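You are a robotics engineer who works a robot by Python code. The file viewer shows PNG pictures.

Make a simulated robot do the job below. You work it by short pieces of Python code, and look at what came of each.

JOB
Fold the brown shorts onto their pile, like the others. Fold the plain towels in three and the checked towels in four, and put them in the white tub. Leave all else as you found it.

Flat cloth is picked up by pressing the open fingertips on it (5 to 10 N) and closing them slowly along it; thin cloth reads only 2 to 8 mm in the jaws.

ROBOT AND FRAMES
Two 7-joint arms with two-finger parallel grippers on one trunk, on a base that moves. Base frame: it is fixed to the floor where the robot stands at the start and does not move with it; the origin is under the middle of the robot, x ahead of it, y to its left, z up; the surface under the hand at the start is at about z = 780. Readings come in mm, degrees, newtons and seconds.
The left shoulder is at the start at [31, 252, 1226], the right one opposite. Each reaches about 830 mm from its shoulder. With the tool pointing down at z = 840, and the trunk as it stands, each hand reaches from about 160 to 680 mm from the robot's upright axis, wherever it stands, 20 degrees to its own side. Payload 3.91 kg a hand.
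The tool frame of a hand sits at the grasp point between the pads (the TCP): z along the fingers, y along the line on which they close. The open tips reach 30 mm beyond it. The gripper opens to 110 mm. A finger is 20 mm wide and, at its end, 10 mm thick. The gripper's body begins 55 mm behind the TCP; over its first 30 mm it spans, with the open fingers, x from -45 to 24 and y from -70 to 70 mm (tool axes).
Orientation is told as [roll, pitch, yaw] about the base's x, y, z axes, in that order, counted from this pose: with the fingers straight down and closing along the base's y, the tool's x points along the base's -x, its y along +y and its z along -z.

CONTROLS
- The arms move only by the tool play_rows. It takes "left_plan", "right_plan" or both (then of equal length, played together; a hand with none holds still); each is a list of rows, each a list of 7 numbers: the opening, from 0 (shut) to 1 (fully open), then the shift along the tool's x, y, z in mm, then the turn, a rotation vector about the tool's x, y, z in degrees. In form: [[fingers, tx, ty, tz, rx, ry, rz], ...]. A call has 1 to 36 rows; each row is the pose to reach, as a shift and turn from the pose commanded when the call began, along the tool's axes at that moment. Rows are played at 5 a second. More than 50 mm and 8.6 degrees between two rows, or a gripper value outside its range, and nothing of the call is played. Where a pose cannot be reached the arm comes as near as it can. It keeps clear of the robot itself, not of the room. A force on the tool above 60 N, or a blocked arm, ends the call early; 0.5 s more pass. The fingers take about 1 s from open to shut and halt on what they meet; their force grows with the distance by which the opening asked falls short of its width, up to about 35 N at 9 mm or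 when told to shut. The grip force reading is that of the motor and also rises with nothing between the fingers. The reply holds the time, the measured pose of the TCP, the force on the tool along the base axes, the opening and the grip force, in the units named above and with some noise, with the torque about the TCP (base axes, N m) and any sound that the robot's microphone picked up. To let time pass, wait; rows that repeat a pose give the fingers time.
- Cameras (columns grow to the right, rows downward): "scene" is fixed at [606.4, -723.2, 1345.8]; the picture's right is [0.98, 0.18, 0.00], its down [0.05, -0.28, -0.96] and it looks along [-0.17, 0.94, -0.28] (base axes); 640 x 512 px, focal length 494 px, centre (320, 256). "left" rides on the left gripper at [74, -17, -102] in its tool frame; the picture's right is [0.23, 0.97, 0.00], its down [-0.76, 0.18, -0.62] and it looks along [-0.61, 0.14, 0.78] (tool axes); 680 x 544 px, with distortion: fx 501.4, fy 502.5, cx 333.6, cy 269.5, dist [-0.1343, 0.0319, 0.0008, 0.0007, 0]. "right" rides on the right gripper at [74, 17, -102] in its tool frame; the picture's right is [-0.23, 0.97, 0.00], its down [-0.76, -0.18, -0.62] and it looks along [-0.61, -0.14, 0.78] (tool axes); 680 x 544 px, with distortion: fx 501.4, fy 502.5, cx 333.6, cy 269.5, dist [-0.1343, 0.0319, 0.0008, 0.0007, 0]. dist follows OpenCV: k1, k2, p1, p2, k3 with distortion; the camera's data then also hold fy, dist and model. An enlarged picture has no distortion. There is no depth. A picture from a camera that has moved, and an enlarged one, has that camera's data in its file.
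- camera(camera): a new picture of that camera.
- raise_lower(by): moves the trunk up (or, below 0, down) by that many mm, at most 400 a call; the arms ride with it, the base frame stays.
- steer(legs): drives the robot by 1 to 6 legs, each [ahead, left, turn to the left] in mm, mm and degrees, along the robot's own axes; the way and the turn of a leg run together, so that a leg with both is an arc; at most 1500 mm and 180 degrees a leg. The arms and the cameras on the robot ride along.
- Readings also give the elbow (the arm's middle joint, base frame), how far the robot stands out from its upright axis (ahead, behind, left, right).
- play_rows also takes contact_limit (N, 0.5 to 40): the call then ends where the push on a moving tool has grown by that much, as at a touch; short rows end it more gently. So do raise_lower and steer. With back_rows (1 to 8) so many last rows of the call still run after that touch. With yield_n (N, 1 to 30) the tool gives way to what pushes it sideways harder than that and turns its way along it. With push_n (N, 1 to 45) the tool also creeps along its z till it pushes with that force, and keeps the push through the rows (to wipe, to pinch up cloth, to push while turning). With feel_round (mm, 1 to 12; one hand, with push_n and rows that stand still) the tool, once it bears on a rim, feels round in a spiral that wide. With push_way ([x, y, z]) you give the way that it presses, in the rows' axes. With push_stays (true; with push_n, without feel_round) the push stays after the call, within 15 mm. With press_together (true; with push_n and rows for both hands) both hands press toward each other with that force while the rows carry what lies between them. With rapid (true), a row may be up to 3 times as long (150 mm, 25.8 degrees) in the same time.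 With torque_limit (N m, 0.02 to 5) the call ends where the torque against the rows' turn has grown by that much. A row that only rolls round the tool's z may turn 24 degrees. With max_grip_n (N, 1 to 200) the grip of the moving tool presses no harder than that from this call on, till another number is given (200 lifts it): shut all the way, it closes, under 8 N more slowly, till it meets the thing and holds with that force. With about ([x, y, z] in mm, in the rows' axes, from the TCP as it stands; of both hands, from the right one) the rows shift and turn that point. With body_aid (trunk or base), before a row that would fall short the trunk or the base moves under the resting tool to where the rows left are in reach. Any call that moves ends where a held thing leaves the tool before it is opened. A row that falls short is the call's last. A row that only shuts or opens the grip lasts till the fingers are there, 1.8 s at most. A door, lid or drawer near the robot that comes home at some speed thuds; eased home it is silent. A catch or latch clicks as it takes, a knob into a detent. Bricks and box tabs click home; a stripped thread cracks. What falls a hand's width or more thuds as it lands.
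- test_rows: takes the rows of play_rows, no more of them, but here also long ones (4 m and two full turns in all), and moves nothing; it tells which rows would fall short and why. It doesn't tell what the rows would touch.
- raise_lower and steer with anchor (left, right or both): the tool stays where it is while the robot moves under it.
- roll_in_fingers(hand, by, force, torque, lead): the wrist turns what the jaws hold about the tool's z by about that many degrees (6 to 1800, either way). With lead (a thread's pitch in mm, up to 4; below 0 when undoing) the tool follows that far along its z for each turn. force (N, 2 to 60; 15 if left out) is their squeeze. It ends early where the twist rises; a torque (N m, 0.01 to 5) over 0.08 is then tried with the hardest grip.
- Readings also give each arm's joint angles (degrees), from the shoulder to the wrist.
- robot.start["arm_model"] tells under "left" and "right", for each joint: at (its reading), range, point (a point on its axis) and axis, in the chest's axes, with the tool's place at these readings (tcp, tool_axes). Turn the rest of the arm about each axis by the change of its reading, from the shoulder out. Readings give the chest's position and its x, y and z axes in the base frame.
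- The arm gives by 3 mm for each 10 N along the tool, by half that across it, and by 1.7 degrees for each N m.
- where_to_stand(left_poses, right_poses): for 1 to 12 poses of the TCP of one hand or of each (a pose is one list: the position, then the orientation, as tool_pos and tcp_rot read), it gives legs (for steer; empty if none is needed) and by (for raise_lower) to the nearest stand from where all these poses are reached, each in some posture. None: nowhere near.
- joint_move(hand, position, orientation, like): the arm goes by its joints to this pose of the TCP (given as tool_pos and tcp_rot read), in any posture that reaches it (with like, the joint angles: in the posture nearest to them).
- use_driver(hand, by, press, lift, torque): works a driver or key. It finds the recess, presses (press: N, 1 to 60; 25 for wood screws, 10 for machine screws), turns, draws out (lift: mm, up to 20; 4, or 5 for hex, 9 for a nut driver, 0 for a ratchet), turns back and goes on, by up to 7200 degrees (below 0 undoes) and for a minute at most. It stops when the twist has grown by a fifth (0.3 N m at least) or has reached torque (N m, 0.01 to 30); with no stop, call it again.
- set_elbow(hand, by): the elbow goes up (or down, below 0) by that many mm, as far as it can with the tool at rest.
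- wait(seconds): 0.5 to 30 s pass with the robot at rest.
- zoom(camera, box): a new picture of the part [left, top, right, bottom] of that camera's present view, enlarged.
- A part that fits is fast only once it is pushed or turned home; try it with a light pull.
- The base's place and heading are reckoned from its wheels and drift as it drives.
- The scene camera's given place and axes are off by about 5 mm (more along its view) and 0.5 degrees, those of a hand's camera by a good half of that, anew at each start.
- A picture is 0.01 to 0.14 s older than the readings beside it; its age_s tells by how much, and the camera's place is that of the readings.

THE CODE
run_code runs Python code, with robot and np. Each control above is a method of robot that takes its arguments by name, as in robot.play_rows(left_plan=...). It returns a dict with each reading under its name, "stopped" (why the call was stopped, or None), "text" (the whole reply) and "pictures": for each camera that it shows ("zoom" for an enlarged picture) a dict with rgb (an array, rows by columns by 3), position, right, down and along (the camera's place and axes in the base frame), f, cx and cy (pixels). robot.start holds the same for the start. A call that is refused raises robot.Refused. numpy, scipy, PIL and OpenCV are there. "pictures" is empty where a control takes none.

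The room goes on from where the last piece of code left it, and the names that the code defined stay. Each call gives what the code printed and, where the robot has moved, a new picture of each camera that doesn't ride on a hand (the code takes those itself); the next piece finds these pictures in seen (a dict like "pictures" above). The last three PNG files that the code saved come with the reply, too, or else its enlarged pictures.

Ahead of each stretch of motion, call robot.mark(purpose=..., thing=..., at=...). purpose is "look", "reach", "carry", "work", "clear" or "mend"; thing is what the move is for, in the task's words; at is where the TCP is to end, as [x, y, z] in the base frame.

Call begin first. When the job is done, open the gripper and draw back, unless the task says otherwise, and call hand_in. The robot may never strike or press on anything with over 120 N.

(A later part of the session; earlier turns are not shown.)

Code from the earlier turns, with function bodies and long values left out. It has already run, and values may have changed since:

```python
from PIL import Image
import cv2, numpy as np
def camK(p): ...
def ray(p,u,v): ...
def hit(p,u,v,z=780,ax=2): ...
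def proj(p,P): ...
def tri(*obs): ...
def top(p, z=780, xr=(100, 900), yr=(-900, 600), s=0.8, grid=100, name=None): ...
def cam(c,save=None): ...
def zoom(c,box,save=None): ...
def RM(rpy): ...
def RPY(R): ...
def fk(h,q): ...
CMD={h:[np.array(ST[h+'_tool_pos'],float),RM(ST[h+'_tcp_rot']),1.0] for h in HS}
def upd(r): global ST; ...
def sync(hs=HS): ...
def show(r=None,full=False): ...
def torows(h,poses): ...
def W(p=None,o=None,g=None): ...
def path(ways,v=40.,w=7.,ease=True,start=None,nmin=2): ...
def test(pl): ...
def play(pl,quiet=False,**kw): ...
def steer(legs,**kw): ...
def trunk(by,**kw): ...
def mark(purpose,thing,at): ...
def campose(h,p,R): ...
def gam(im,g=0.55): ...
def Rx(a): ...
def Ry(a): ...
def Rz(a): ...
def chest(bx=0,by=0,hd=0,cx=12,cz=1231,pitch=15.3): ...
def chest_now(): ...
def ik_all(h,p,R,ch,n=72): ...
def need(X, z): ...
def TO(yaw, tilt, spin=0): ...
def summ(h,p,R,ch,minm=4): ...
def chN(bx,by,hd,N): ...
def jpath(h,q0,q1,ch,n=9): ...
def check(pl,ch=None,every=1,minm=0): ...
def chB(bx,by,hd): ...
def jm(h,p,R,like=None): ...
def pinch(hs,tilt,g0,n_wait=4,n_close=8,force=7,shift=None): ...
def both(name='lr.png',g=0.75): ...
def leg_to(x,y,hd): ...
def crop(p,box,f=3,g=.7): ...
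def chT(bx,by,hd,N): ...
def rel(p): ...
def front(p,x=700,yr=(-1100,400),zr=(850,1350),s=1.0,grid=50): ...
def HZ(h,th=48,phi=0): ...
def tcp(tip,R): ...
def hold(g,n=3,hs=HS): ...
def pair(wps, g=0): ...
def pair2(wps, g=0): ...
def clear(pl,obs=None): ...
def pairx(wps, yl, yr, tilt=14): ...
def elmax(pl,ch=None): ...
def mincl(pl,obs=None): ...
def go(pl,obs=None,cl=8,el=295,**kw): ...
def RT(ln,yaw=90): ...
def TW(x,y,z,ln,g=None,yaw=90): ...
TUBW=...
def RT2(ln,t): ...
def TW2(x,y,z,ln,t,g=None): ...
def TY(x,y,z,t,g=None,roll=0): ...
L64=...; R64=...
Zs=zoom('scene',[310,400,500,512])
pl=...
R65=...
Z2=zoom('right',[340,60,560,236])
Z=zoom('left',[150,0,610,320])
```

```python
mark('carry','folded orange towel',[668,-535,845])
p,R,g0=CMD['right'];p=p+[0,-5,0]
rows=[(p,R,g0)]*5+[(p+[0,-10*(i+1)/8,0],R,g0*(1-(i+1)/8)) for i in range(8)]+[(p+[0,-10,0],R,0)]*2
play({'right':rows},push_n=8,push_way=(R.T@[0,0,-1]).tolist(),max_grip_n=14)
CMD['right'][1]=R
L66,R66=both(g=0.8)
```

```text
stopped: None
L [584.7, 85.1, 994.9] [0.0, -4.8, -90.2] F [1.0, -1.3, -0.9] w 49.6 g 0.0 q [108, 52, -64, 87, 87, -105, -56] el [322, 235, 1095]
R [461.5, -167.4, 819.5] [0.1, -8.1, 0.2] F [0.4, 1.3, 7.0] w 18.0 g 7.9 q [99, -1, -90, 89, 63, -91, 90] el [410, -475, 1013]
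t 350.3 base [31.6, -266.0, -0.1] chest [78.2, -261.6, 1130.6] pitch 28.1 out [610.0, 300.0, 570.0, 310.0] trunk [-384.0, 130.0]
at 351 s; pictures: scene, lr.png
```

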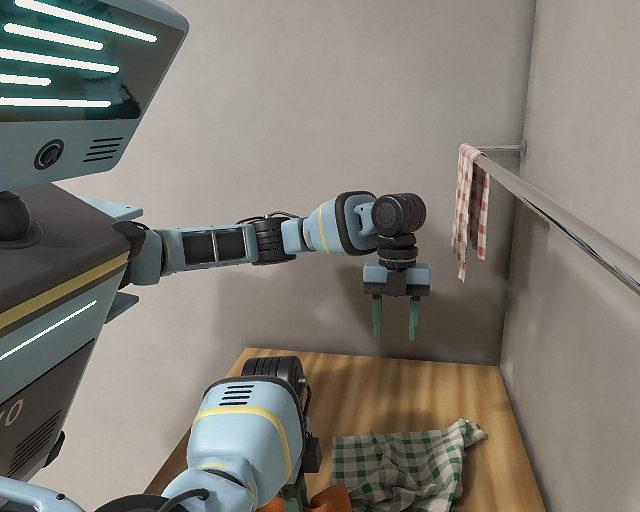

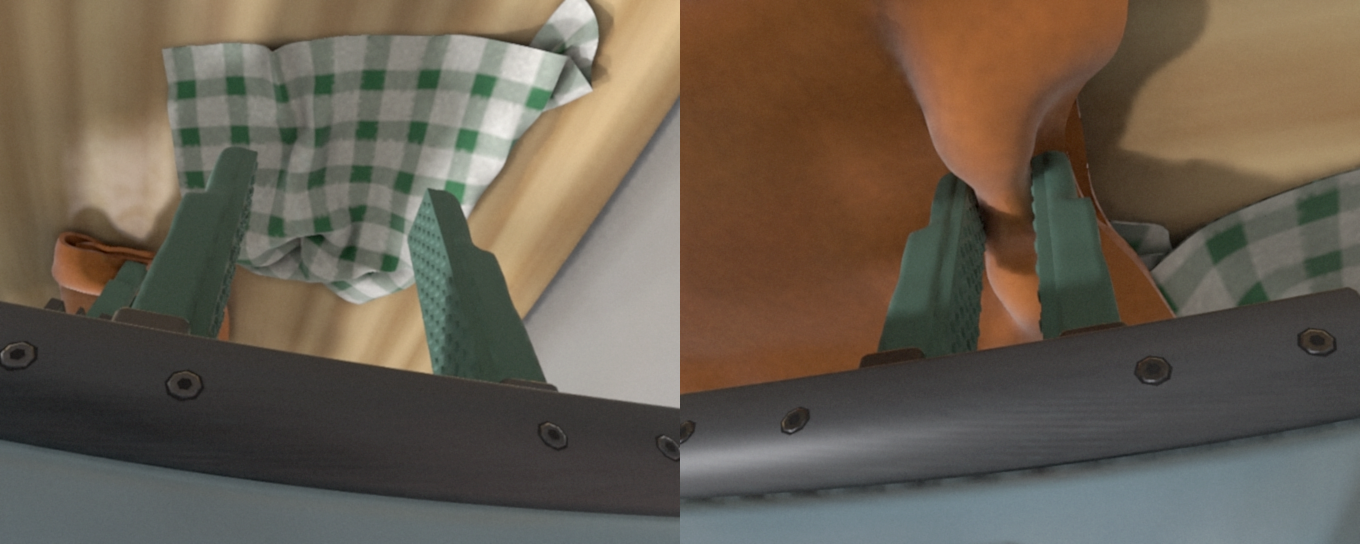

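```python
pl=path({'right':[TY(465,-185,845,9,0),TY(467,-255,950,13,0),TY(474,-340,1020,16,0),TY(500,-385,1085,18,0)]},v=30)
if go(pl):
    L67,R67=both(g=0.8)
```

```text
TEST 15 rows: every row is in reach
elbow max y -999 clearance 100
stopped: None
L [585.2, 85.1, 994.9] [0.0, -4.8, -90.2] F [1.4, -1.7, -1.0] w 49.6 g 0.1 q [108, 52, -64, 87, 87, -105, -56] el [322, 235, 1095]
R [490.7, -385.9, 1110.3] [0.0, -17.7, 0.0] F [0.7, -0.1, -0.6] w 13.3 g 11.7 q [135, 34, -78, 114, 94, -101, 80] el [373, -677, 1211]
t 353.9 base [31.6, -266.0, -0.1] chest [78.4, -261.8, 1129.9] pitch 28.2 out [610.0, 300.0, 570.0, 480.0] trunk [-384.0, 130.0]
at 354 s; pictures: scene, lr.png
```

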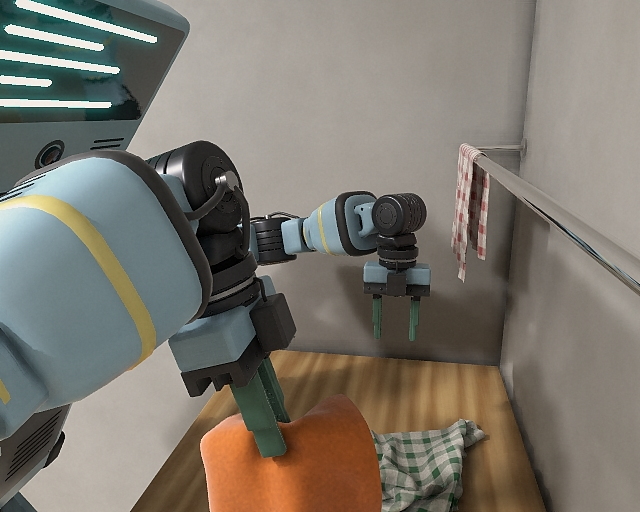

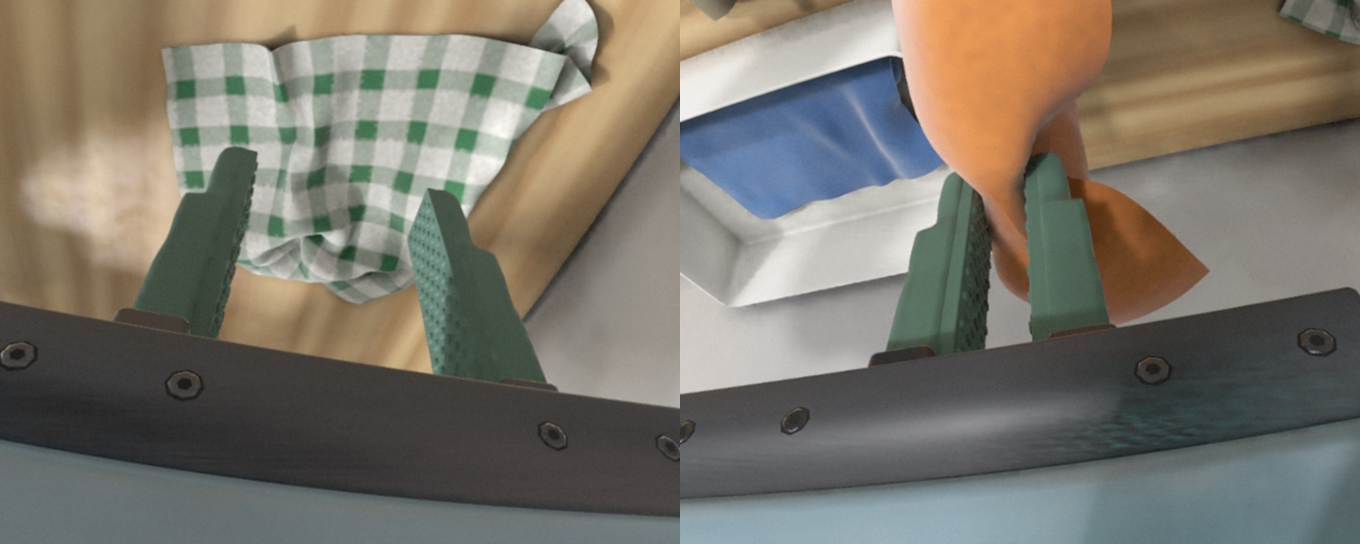

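```python
pl=path({'right':[TY(535,-430,1135,20,0),TY(610,-540,1140,24,0),TY(652,-625,1115,25,0),TY(658,-700,1062,21,0)],
         'left':[W([580,10,1000],TO(-88,10),0.55),W([578,-110,1005],TO(-85,17),0.7),W([580,-250,1005],TO(-82,23),0.85),W([583,-375,1000],TO(-80,26),0.95)]},v=32)
check(pl,every=3)
if go(pl,obs=TUBW):
    L68,R68=both(g=0.8);Z=zoom('left',[180,110,480,380]);Image.fromarray(gam(Z['rgb'],.7)).save('z1.png')
```

```text
right outermost elbow y / joint margin: -684/22 -709/20 -738/22 -751/25 -765/26 -776/30 -777/31
left outermost elbow y / joint margin: 240/30 217/30 184/38 134/39 68/42 -7/29 -19/27
TEST 17 rows: every row is in reach
elbow max y 240 clearance 102
stopped: None
L [583.4, -375.4, 1000.0] [0.2, -25.9, -80.2] F [1.3, -1.5, -1.1] w 104.7 g 0.1 q [110, 1, -68, 72, 80, -82, -12] el [428, -33, 1084]
R [647.2, -700.1, 1086.4] [-0.1, -21.0, 0.2] F [0.6, -0.2, -0.8] w 13.3 g 11.9 q [128, 57, -79, 77, 84, -90, 20] el [298, -777, 1160]
t 359.6 base [31.6, -265.9, -0.1] chest [78.5, -261.6, 1129.6] pitch 28.2 out [640.0, 300.0, 320.0, 580.0] trunk [-384.0, 130.0]
at 361 s; pictures: scene, lr.png, z1.png
```

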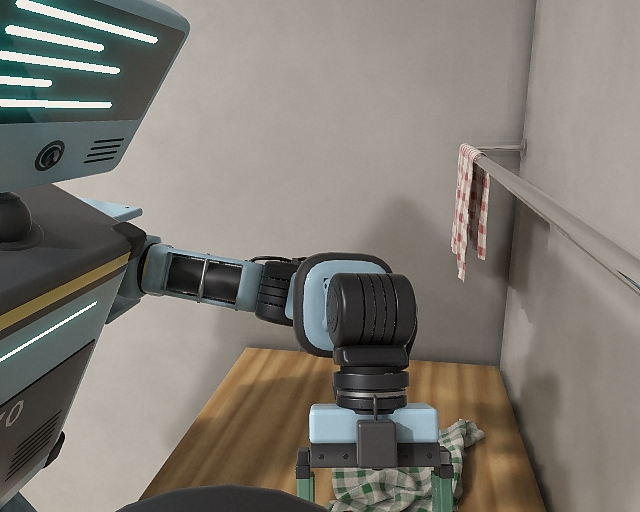

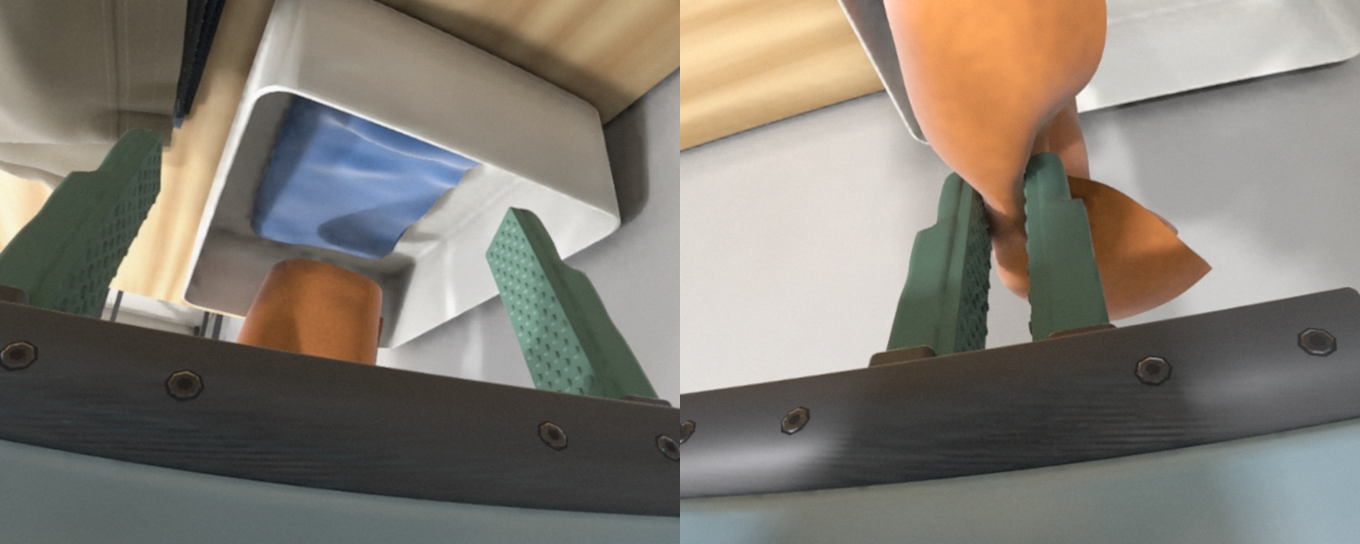

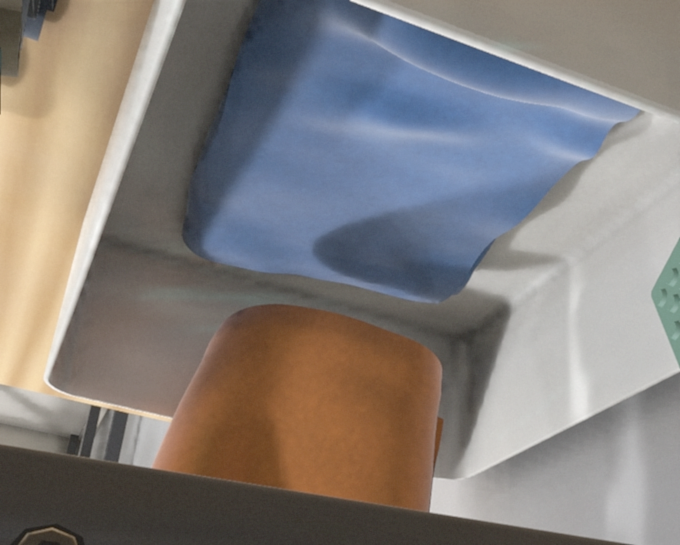

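```python
L68=cam('left')
for y in(-670,-690,-710): print(y,hit(L68,320,262,y,1),hit(L68,278,265,y,1),hit(L68,380,290,y,1),hit(L68,242,338,y,1),hit(L68,377,360,y,1))
Image.fromarray(gam(top(L68,z=800,xr=(540,820),yr=(-800,-440),s=1.9,grid=50),.8)).save('t.png')
Image.fromarray(gam(L68['rgb'],.8)).save('l.png')
```

```text
-670 [ 671.3 -670.   850.3] [ 632.2 -670.   864.1] [ 734.7 -670.   863. ] [ 611.8 -670.   937.7] [ 736.1 -670.   932.2]
-690 [ 677.5 -690.   839.8] [ 636.5 -690.   854.4] [ 744.1 -690.   853.2] [ 615.  -690.   931.6] [ 745.5 -690.   925.8]
-710 [ 683.7 -710.   829.4] [ 640.7 -710.   844.6] [ 753.4 -710.   843.4] [ 618.2 -710.   925.5] [ 754.9 -710.   919.4]
at 361 s; pictures: t.png, l.png
```

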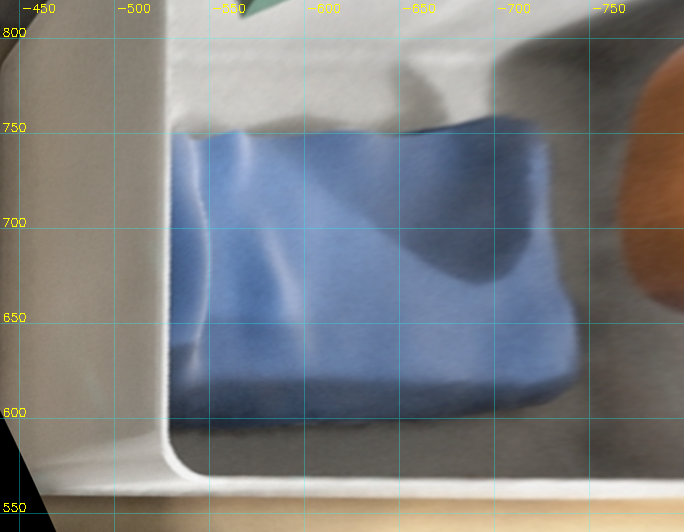

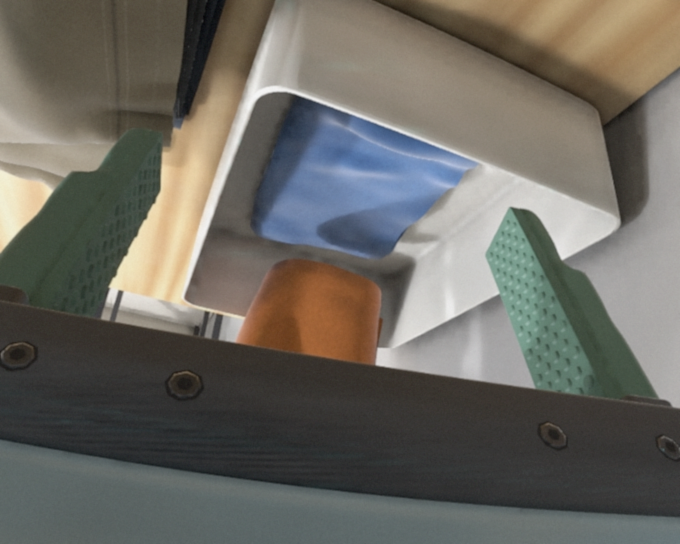

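```python
pl=path({'right':[TY(658,-740,1048,19,0),TY(660,-744,1021,17,0),TY(663,-688,998,15,0),TY(668,-608,928,11,0),TY(672,-550,853,8,0),TY(672,-537,824,8,0)],
         'left':[W([583,-375,1000],TO(-80,26))]*3+[W([583,-360,1000],TO(-80,24)),W([583,-345,1000],TO(-80,20)),W([583,-340,1000],TO(-80,19))]},v=22)
if go(pl,obs=TUBW):
    L69,R69=both(g=0.8)
```

```text
TEST 19 rows: every row is in reach
elbow max y -7 clearance 28
stopped: None
L [583.0, -340.2, 1000.0] [0.2, -19.1, -80.2] F [1.2, -1.8, -1.5] w 104.7 g 0.1 q [112, 3, -69, 73, 82, -89, -13] el [429, -19, 1093]
R [667.8, -538.1, 850.6] [-0.2, -8.3, 0.0] F [0.5, -1.4, 1.4] w 13.3 g 11.4 q [109, 37, -89, 73, 79, -77, 37] el [376, -691, 1075]
t 365.6 base [31.6, -266.0, -0.1] chest [78.2, -261.7, 1129.8] pitch 28.2 out [680.0, 300.0, 320.0, 490.0] trunk [-384.0, 130.0]
at 366 s; pictures: scene, lr.png
```

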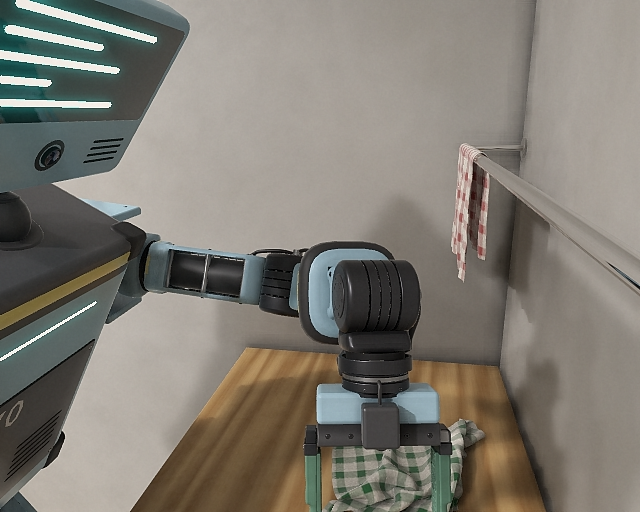

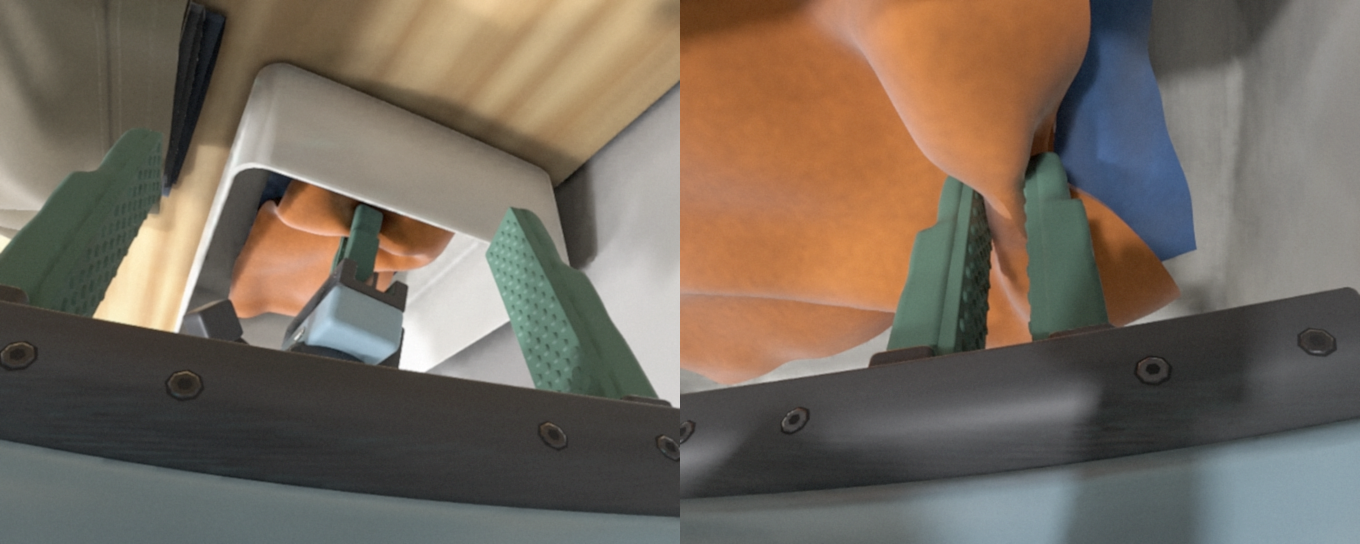

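```python
Image.fromarray(np.hstack([gam(top(p,z=812,xr=(540,820),yr=(-800,-440),s=1.9,grid=50),.8) for p in(L69,R69)])).save('t.png')
Z=zoom('left',[210,150,470,358]);Image.fromarray(gam(Z['rgb'],.7)).save('z1.png')
Z=zoom('right',[0,200,260,408]);Image.fromarray(gam(Z['rgb'],.8)).save('z2.png')
```

```text
at 366 s; pictures: t.png, z1.png, z2.png
```

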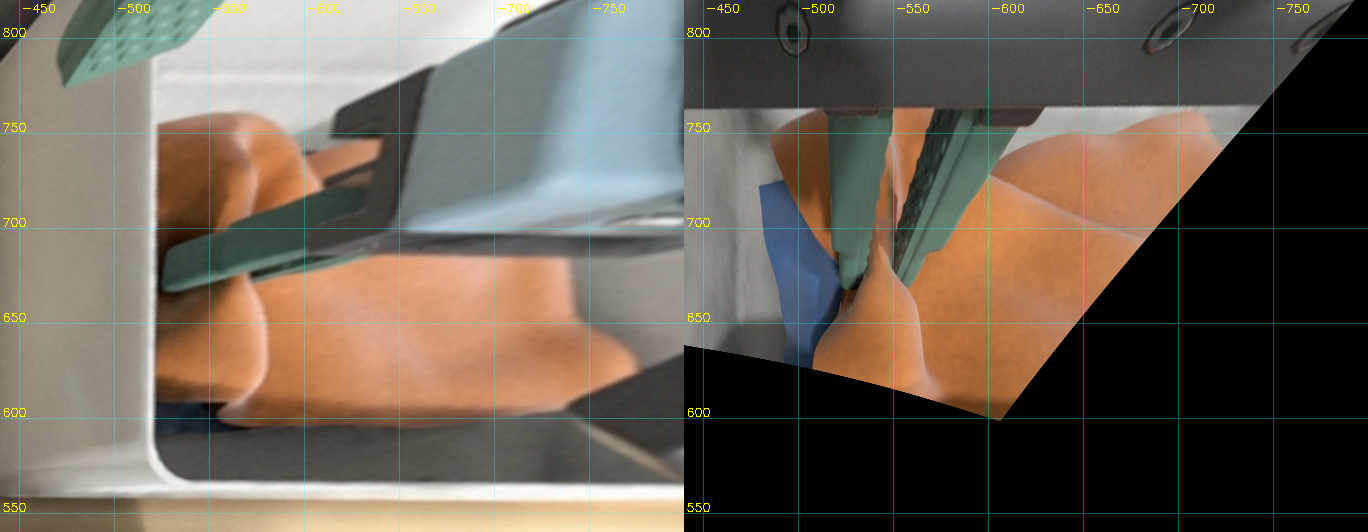

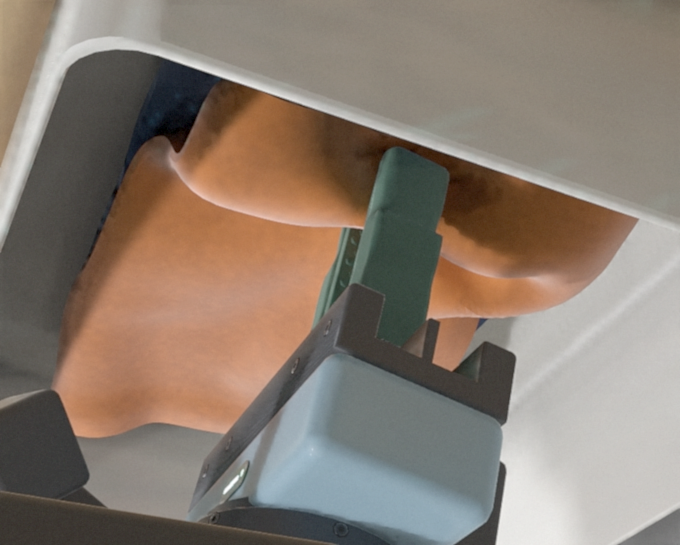

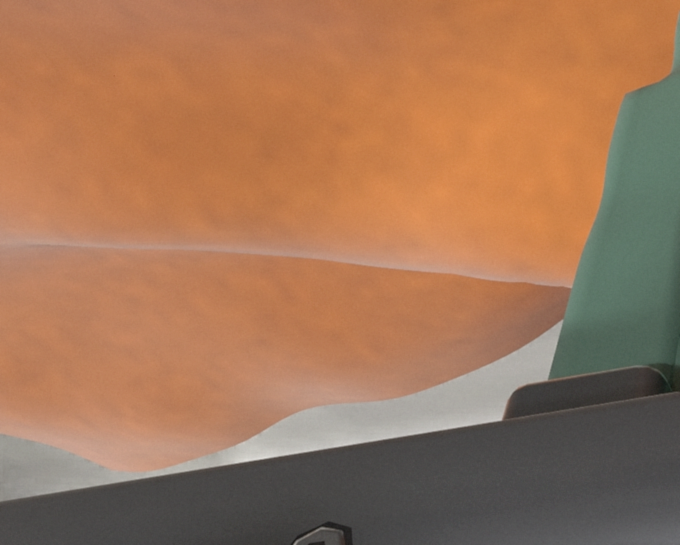

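```python
mark('clear','folded orange towel',[655,-690,950])
p,R,g=CMD['right'];R=TO(0,8)
rows=[(p,R,0.12)]*2+[(p+[0,22*(i+1)/8,0],R,0.12+0.46*(i+1)/8) for i in range(8)]
play({'right':rows},push_n=4,push_way=(R.T@[0,0,-1]).tolist(),max_grip_n=200)
CMD['right'][1]=R
pl=path({'right':[TY(670,-520,860,8,0.62),W(tcp([660,-590,905],TO(45,6)),TO(45,6),0.7),W(tcp([655,-690,930],RT2(-8,0)),RT2(-8,0),0.9)]},v=30)
go(pl,obs=TUBW,cl=1)
L70,R70=both(g=0.8)
Image.fromarray(np.hstack([gam(top(p,z=815,xr=(540,820),yr=(-800,-440),s=1.9,grid=50),.8) for p in(L70,R70)])).save('t.png')
```

```text
stopped: None
L [583.0, -340.3, 999.9] [0.2, -19.1, -80.2] F [1.1, -1.3, -1.7] w 104.7 g 0.1 q [112, 3, -69, 73, 82, -89, -13] el [429, -19, 1093]
R [667.4, -516.3, 843.3] [-0.4, -8.0, 0.0] F [0.3, -1.6, 1.0] w 63.9 g 1.0 q [108, 35, -89, 72, 78, -77, 39] el [383, -679, 1070]
t 368.0 base [31.6, -266.0, -0.1] chest [78.2, -261.8, 1129.7] pitch 28.2 out [680.0, 300.0, 320.0, 480.0] trunk [-384.0, 130.0]
TEST 18 rows: every row is in reach
elbow max y -999 clearance 23
stopped: None
L [583.2, -340.1, 999.8] [0.2, -19.1, -80.1] F [1.2, -1.6, -1.2] w 104.7 g 0.0 q [112, 3, -69, 73, 82, -89, -13] el [429, -19, 1093]
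R [651.6, -689.3, 959.3] [-7.9, 0.2, 90.2] F [0.5, 0.4, -0.2] w 98.9 g 0.1 q [118, 52, -84, 70, 85, -88, -72] el [325, -757, 1121]
t 372.4 base [31.6, -266.0, -0.1] chest [78.7, -261.4, 1129.2] pitch 28.3 out [690.0, 300.0, 320.0, 560.0] trunk [-384.0, 130.0]
at 372 s; pictures: scene, lr.png, t.png
```

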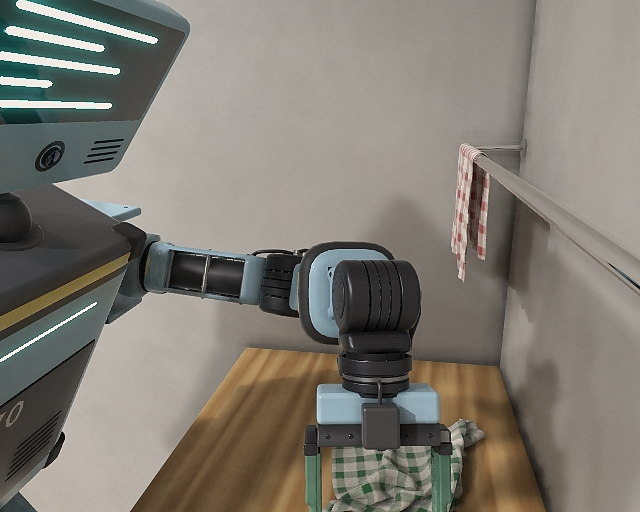

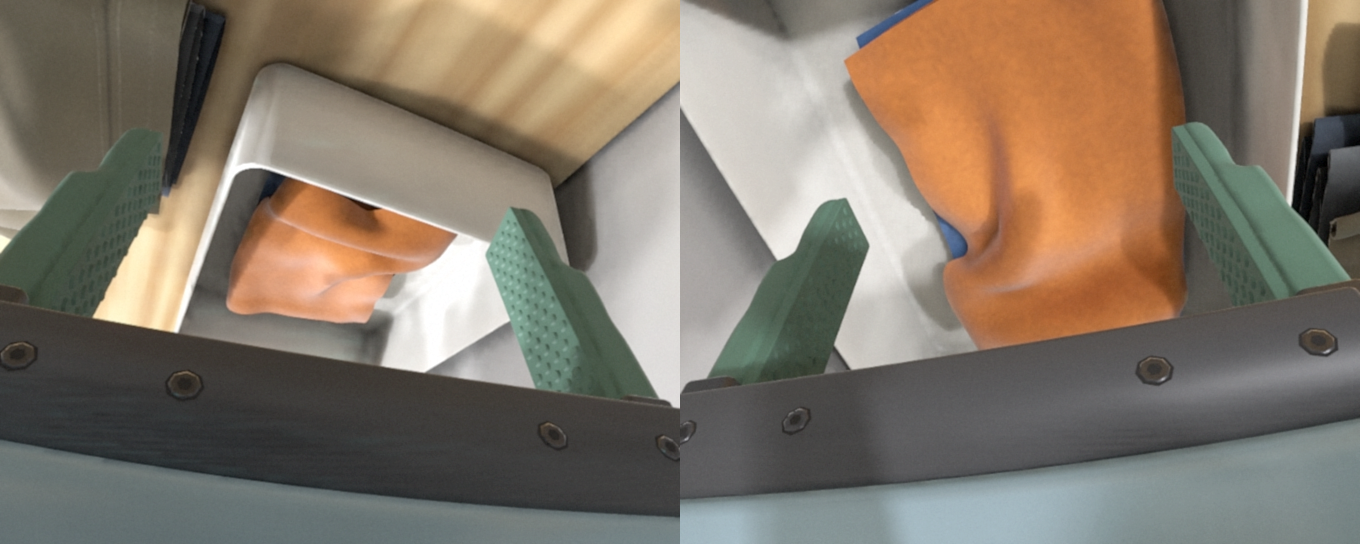

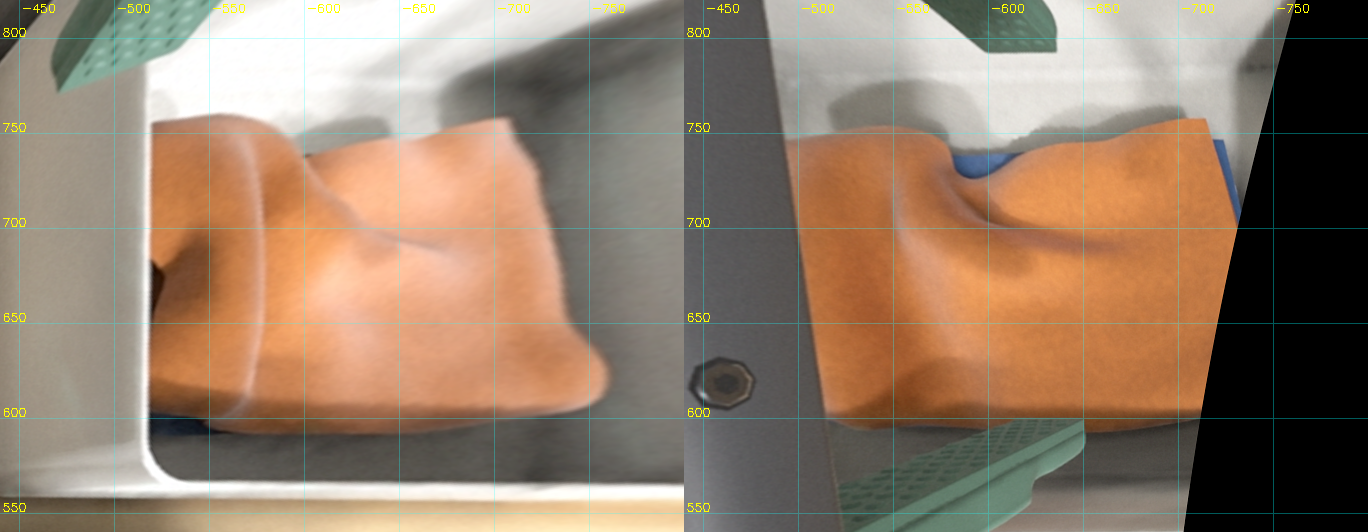

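```python
mark('look','folded orange towel',[655,-585,975])
pl=path({'right':[W(tcp([660,-585,945],RT2(-8,0)),RT2(-8,0),0.9)],'left':[W([583,-290,1000],TO(-82,19),0.9)]},v=30)
go(pl,obs=TUBW,cl=1)
L71,R71=both(g=0.8)
Z=zoom('left',[230,130,490,338]);Image.fromarray(gam(Z['rgb'],.7)).save('z1.png')
Image.fromarray(np.hstack([gam(top(p,z=815,xr=(540,820),yr=(-800,-440),s=1.9,grid=50),.8) for p in(R70,R71)])).save('t.png')
```

```text
TEST 6 rows: every row is in reach
elbow max y 40 clearance 91
stopped: None
L [582.8, -289.7, 999.4] [0.2, -19.2, -82.2] F [1.4, -1.0, -1.5] w 99.6 g 0.1 q [110, 11, -67, 80, 83, -90, -16] el [426, 26, 1085]
R [656.1, -583.8, 974.8] [-8.0, 0.3, 90.1] F [0.6, 0.3, -0.5] w 98.9 g 0.1 q [119, 44, -84, 77, 84, -90, -58] el [357, -722, 1128]
t 374.1 base [31.6, -266.0, -0.1] chest [78.4, -261.6, 1130.9] pitch 28.1 out [690.0, 300.0, 360.0, 530.0] trunk [-384.0, 130.0]
at 374 s; pictures: scene, lr.png, z1.png, t.png
```

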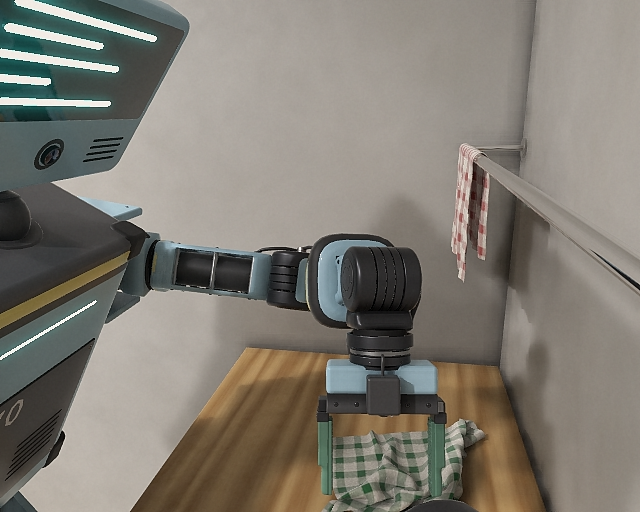

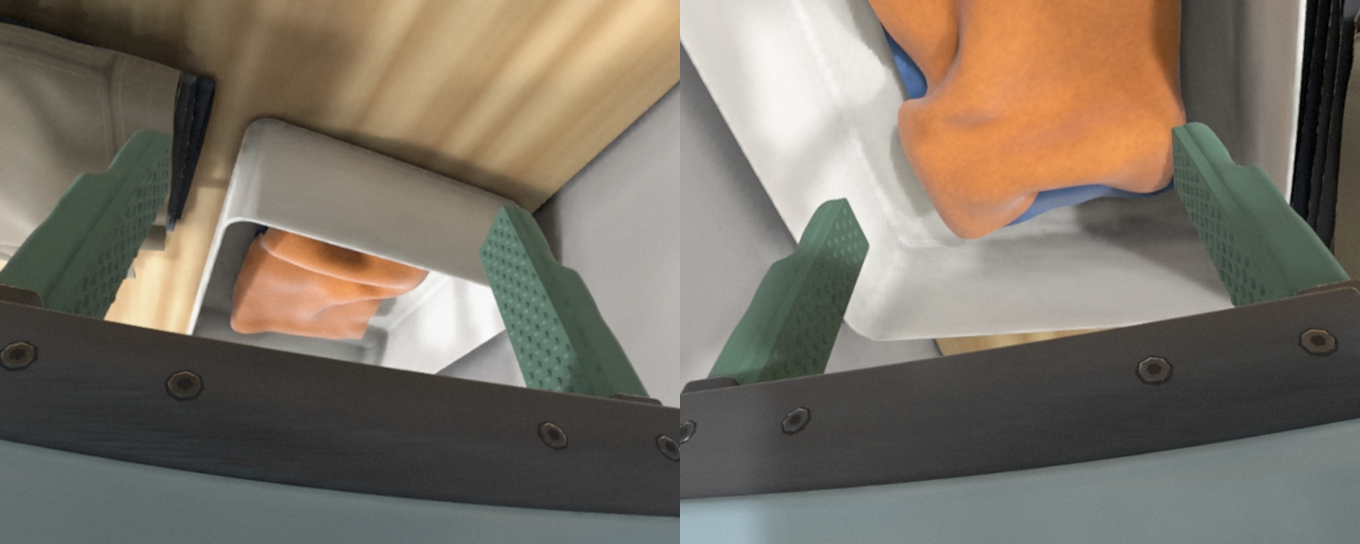

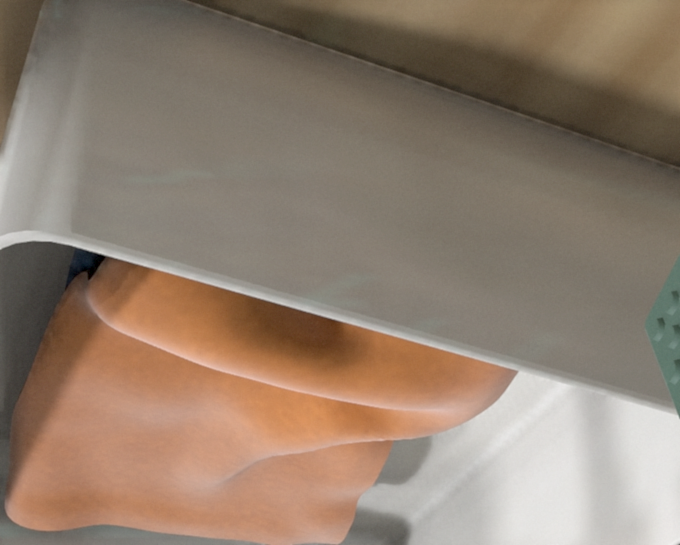

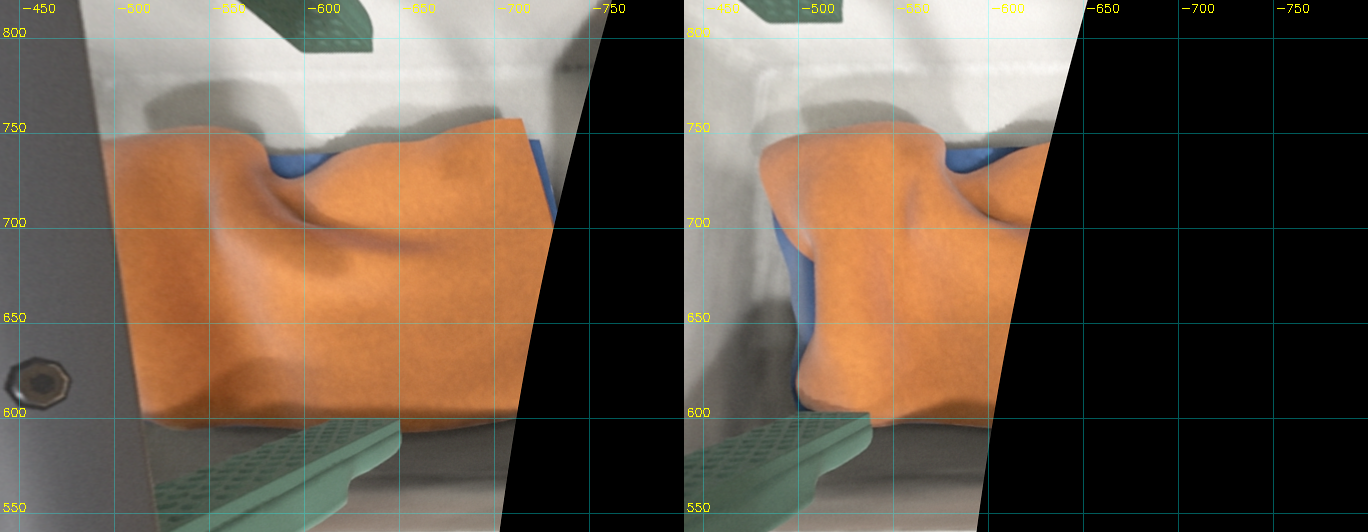

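```python
def RY(yaw,ln=0,t=0): return Ry(np.radians(ln))@TO(yaw,t)
def WY(x,y,z,yaw,ln=0,t=0,g=None): return W(tcp([x,y,z],RY(yaw,ln,t)),RY(yaw,ln,t),g)
pl=path({'right':[WY(685,-690,885,98,-6,0,0.6),WY(697,-722,845,103,-3,0,0.55),WY(697,-723,820,103,-3,0,0.55)]},v=28)
p0,R0,g0=pl['right'][-1]
dr=[(p0+[0,-21*(i+1)/6,0],RY(103-9*(i+1)/6,-3),g0) for i in range(6)]
check({'right':pl['right']+dr},every=2)
mark('mend','orange towel in the tub',dr[-1][0])
if go(pl,obs=TUBW):
    L72,R72=both(g=0.8)
    Image.fromarray(gam(top(R72,z=812,xr=(540,820),yr=(-800,-440),s=1.9,grid=50),.8)).save('t.png')
```

```text
right outermost elbow y / joint margin: -727/33 -732/37 -729/36 -709/37 -684/38 -680/39 -677/39 -673/39 -670/39
TEST 10 rows: every row is in reach
elbow max y -999 clearance 19
stopped: None
L [583.4, -290.1, 999.7] [0.2, -19.2, -82.2] F [1.4, -0.9, -1.5] w 99.6 g 0.0 q [110, 11, -67, 80, 83, -91, -16] el [427, 26, 1084]
R [695.6, -722.6, 849.6] [-3.0, 0.7, 102.9] F [0.3, 0.1, -0.1] w 60.9 g 0.0 q [109, 35, -84, 33, 86, -81, -105] el [382, -682, 1075]
t 376.8 base [31.5, -266.0, -0.1] chest [78.6, -261.4, 1129.4] pitch 28.2 out [730.0, 300.0, 360.0, 560.0] trunk [-384.0, 130.0]
at 377 s; pictures: scene, lr.png, t.png
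```

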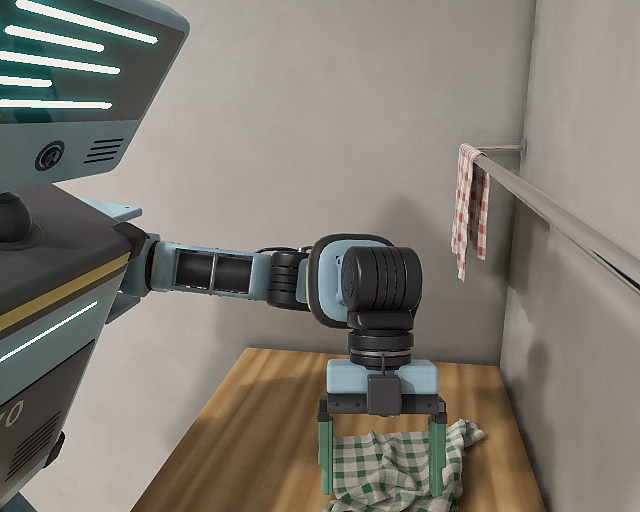

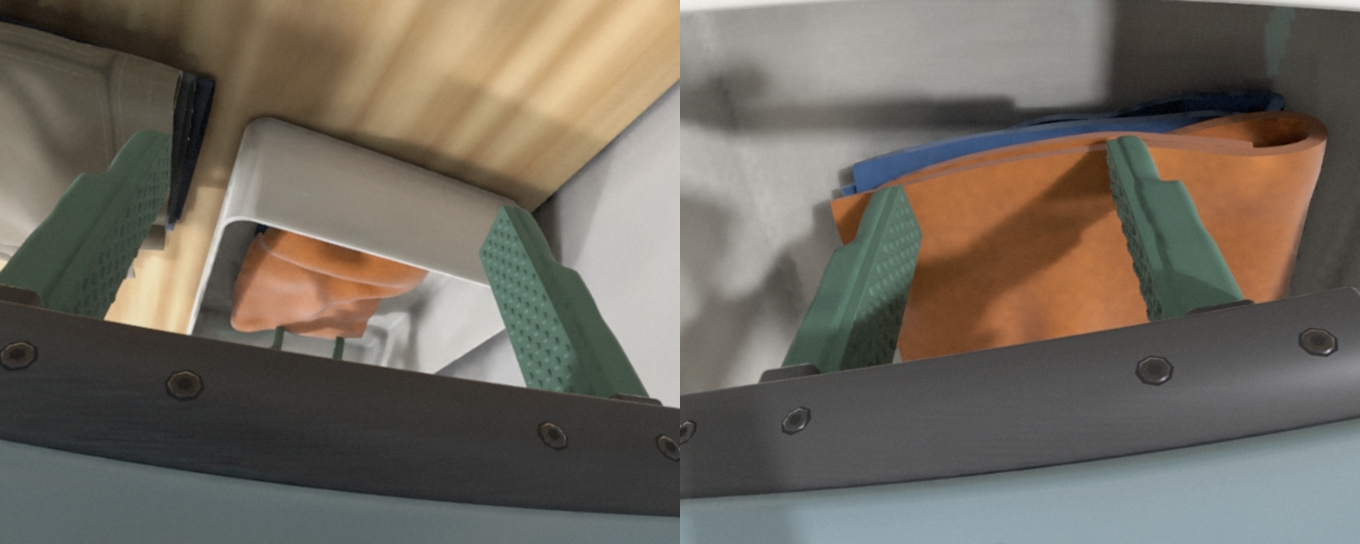

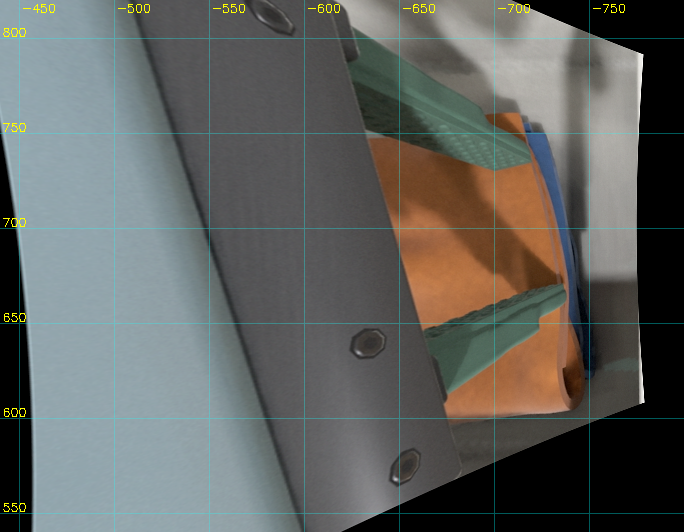

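```python
print(R72['position'],hit(R72,340,2,882),hit(R72,100,8,882),hit(R72,600,5,882))
print('floor/wall',hit(R72,570,60,786),hit(R72,90,230,786),hit(R72,50,130,786))
Z=zoom('right',[0,0,680,300]);Image.fromarray(gam(Z['rgb'],.6)).save('z1.png')
Image.fromarray(np.hstack([gam(top(p,z=786,xr=(540,820),yr=(-820,-440),s=1.8,grid=50),.6) for p in(L70,R72)])).save('t.png')
```

```text
[ 690.7 -797.8  952.2] [ 693.7 -786.   882. ] [ 726.4 -786.1  882. ] [ 660.  -786.9  882. ]
floor/wall [ 623.3 -754.7  786. ] [ 804.2 -682.8  786. ] [ 806.9 -728.2  786. ]
at 377 s; pictures: z1.png, t.png
```

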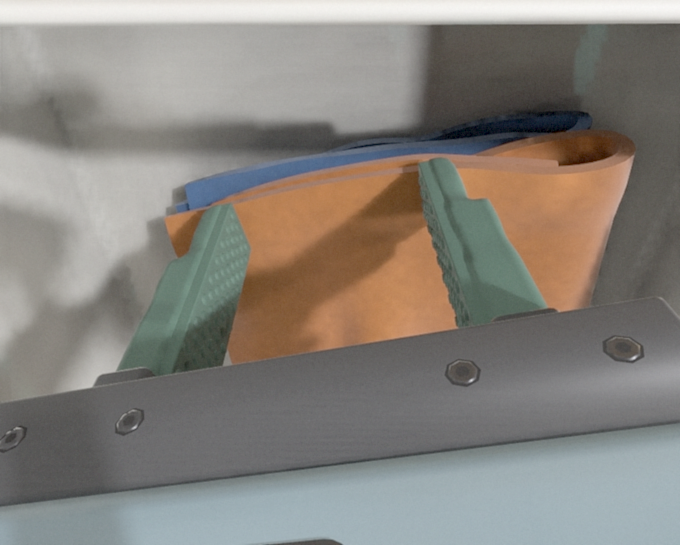

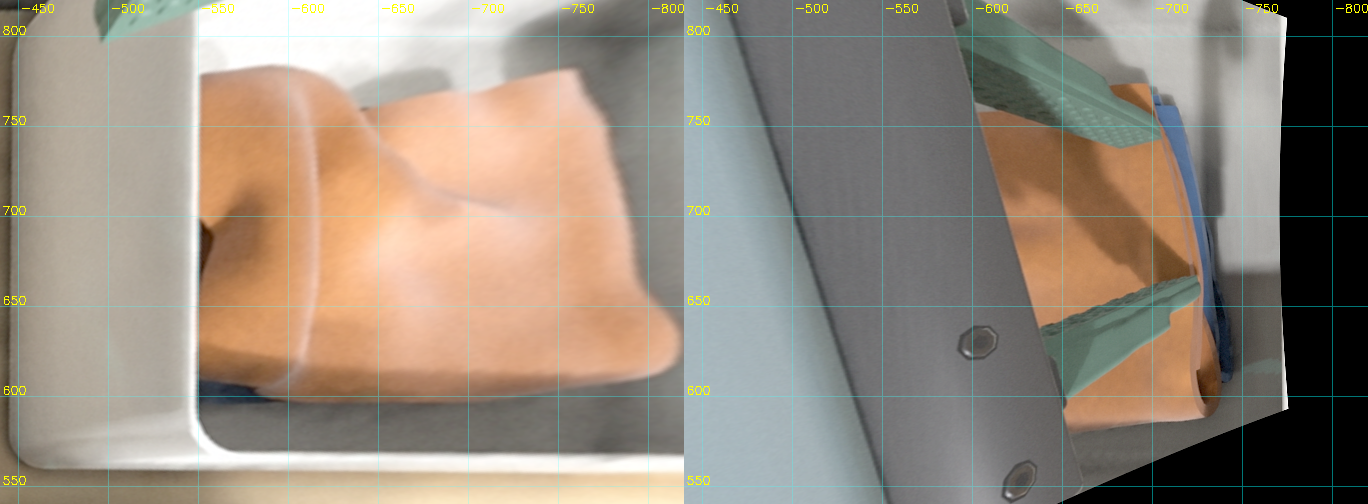

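```python
p0,R0,g0=CMD['right'];p0=p0+[0,1,0]
rows=[(p0,R0,g0)]*7+[(p0+[0,-23*(i+1)/7,0],RY(103-8*(i+1)/7,-3),g0) for i in range(7)]+[(p0+[0,-23,0],RY(95,-3),g0)]
play({'right':rows},push_n=7,push_way=(R0.T@[0,0,-1]).tolist())
CMD['right'][1]=RY(95,-3)
L73,R73=both(g=0.8)
pl=path({'right':[WY(695,-744,845,95,-3,0,0.55),WY(675,-705,905,92,-6,0,0.7),WY(660,-660,945,90,-8,0,0.9)]},v=28)
mark('clear','orange towel in the tub',pl['right'][-1][0])
go(pl,obs=TUBW,cl=1)
L74,R74=both('lr2.png',g=0.8)
Image.fromarray(np.hstack([gam(top(p,z=812,xr=(540,820),yr=(-800,-440),s=1.9,grid=50),.8) for p in(L74,R74)])).save('t.png')
```

```text
stopped: None
L [583.3, -289.6, 999.8] [0.2, -19.2, -82.2] F [1.3, -1.2, -1.6] w 99.6 g 0.0 q [110, 11, -67, 80, 83, -91, -16] el [427, 26, 1084]
R [695.0, -743.5, 832.1] [-3.1, 0.2, 95.2] F [1.0, 0.7, 3.5] w 60.9 g 0.0 q [107, 31, -82, 22, 85, -79, -105] el [391, -662, 1067]
t 380.3 base [31.6, -265.9, -0.1] chest [78.4, -260.9, 1129.4] pitch 28.2 out [720.0, 300.0, 360.0, 580.0] trunk [-384.0, 130.0]
TEST 9 rows: every row is in reach
elbow max y -999 clearance 10
stopped: None
L [583.5, -290.0, 999.6] [0.2, -19.2, -82.2] F [1.2, -1.5, -1.4] w 99.6 g 0.2 q [110, 11, -67, 80, 83, -90, -16] el [426, 26, 1085]
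R [656.8, -660.5, 973.0] [-7.7, 0.0, 90.0] F [0.3, 0.2, -0.7] w 98.9 g 0.1 q [116, 49, -80, 71, 83, -91, -69] el [337, -745, 1120]
t 382.5 base [31.6, -266.0, -0.1] chest [78.4, -261.7, 1130.8] pitch 28.1 out [700.0, 300.0, 360.0, 550.0] trunk [-384.0, 130.0]
at 383 s; pictures: scene, lr.png, lr2.png, t.png
```

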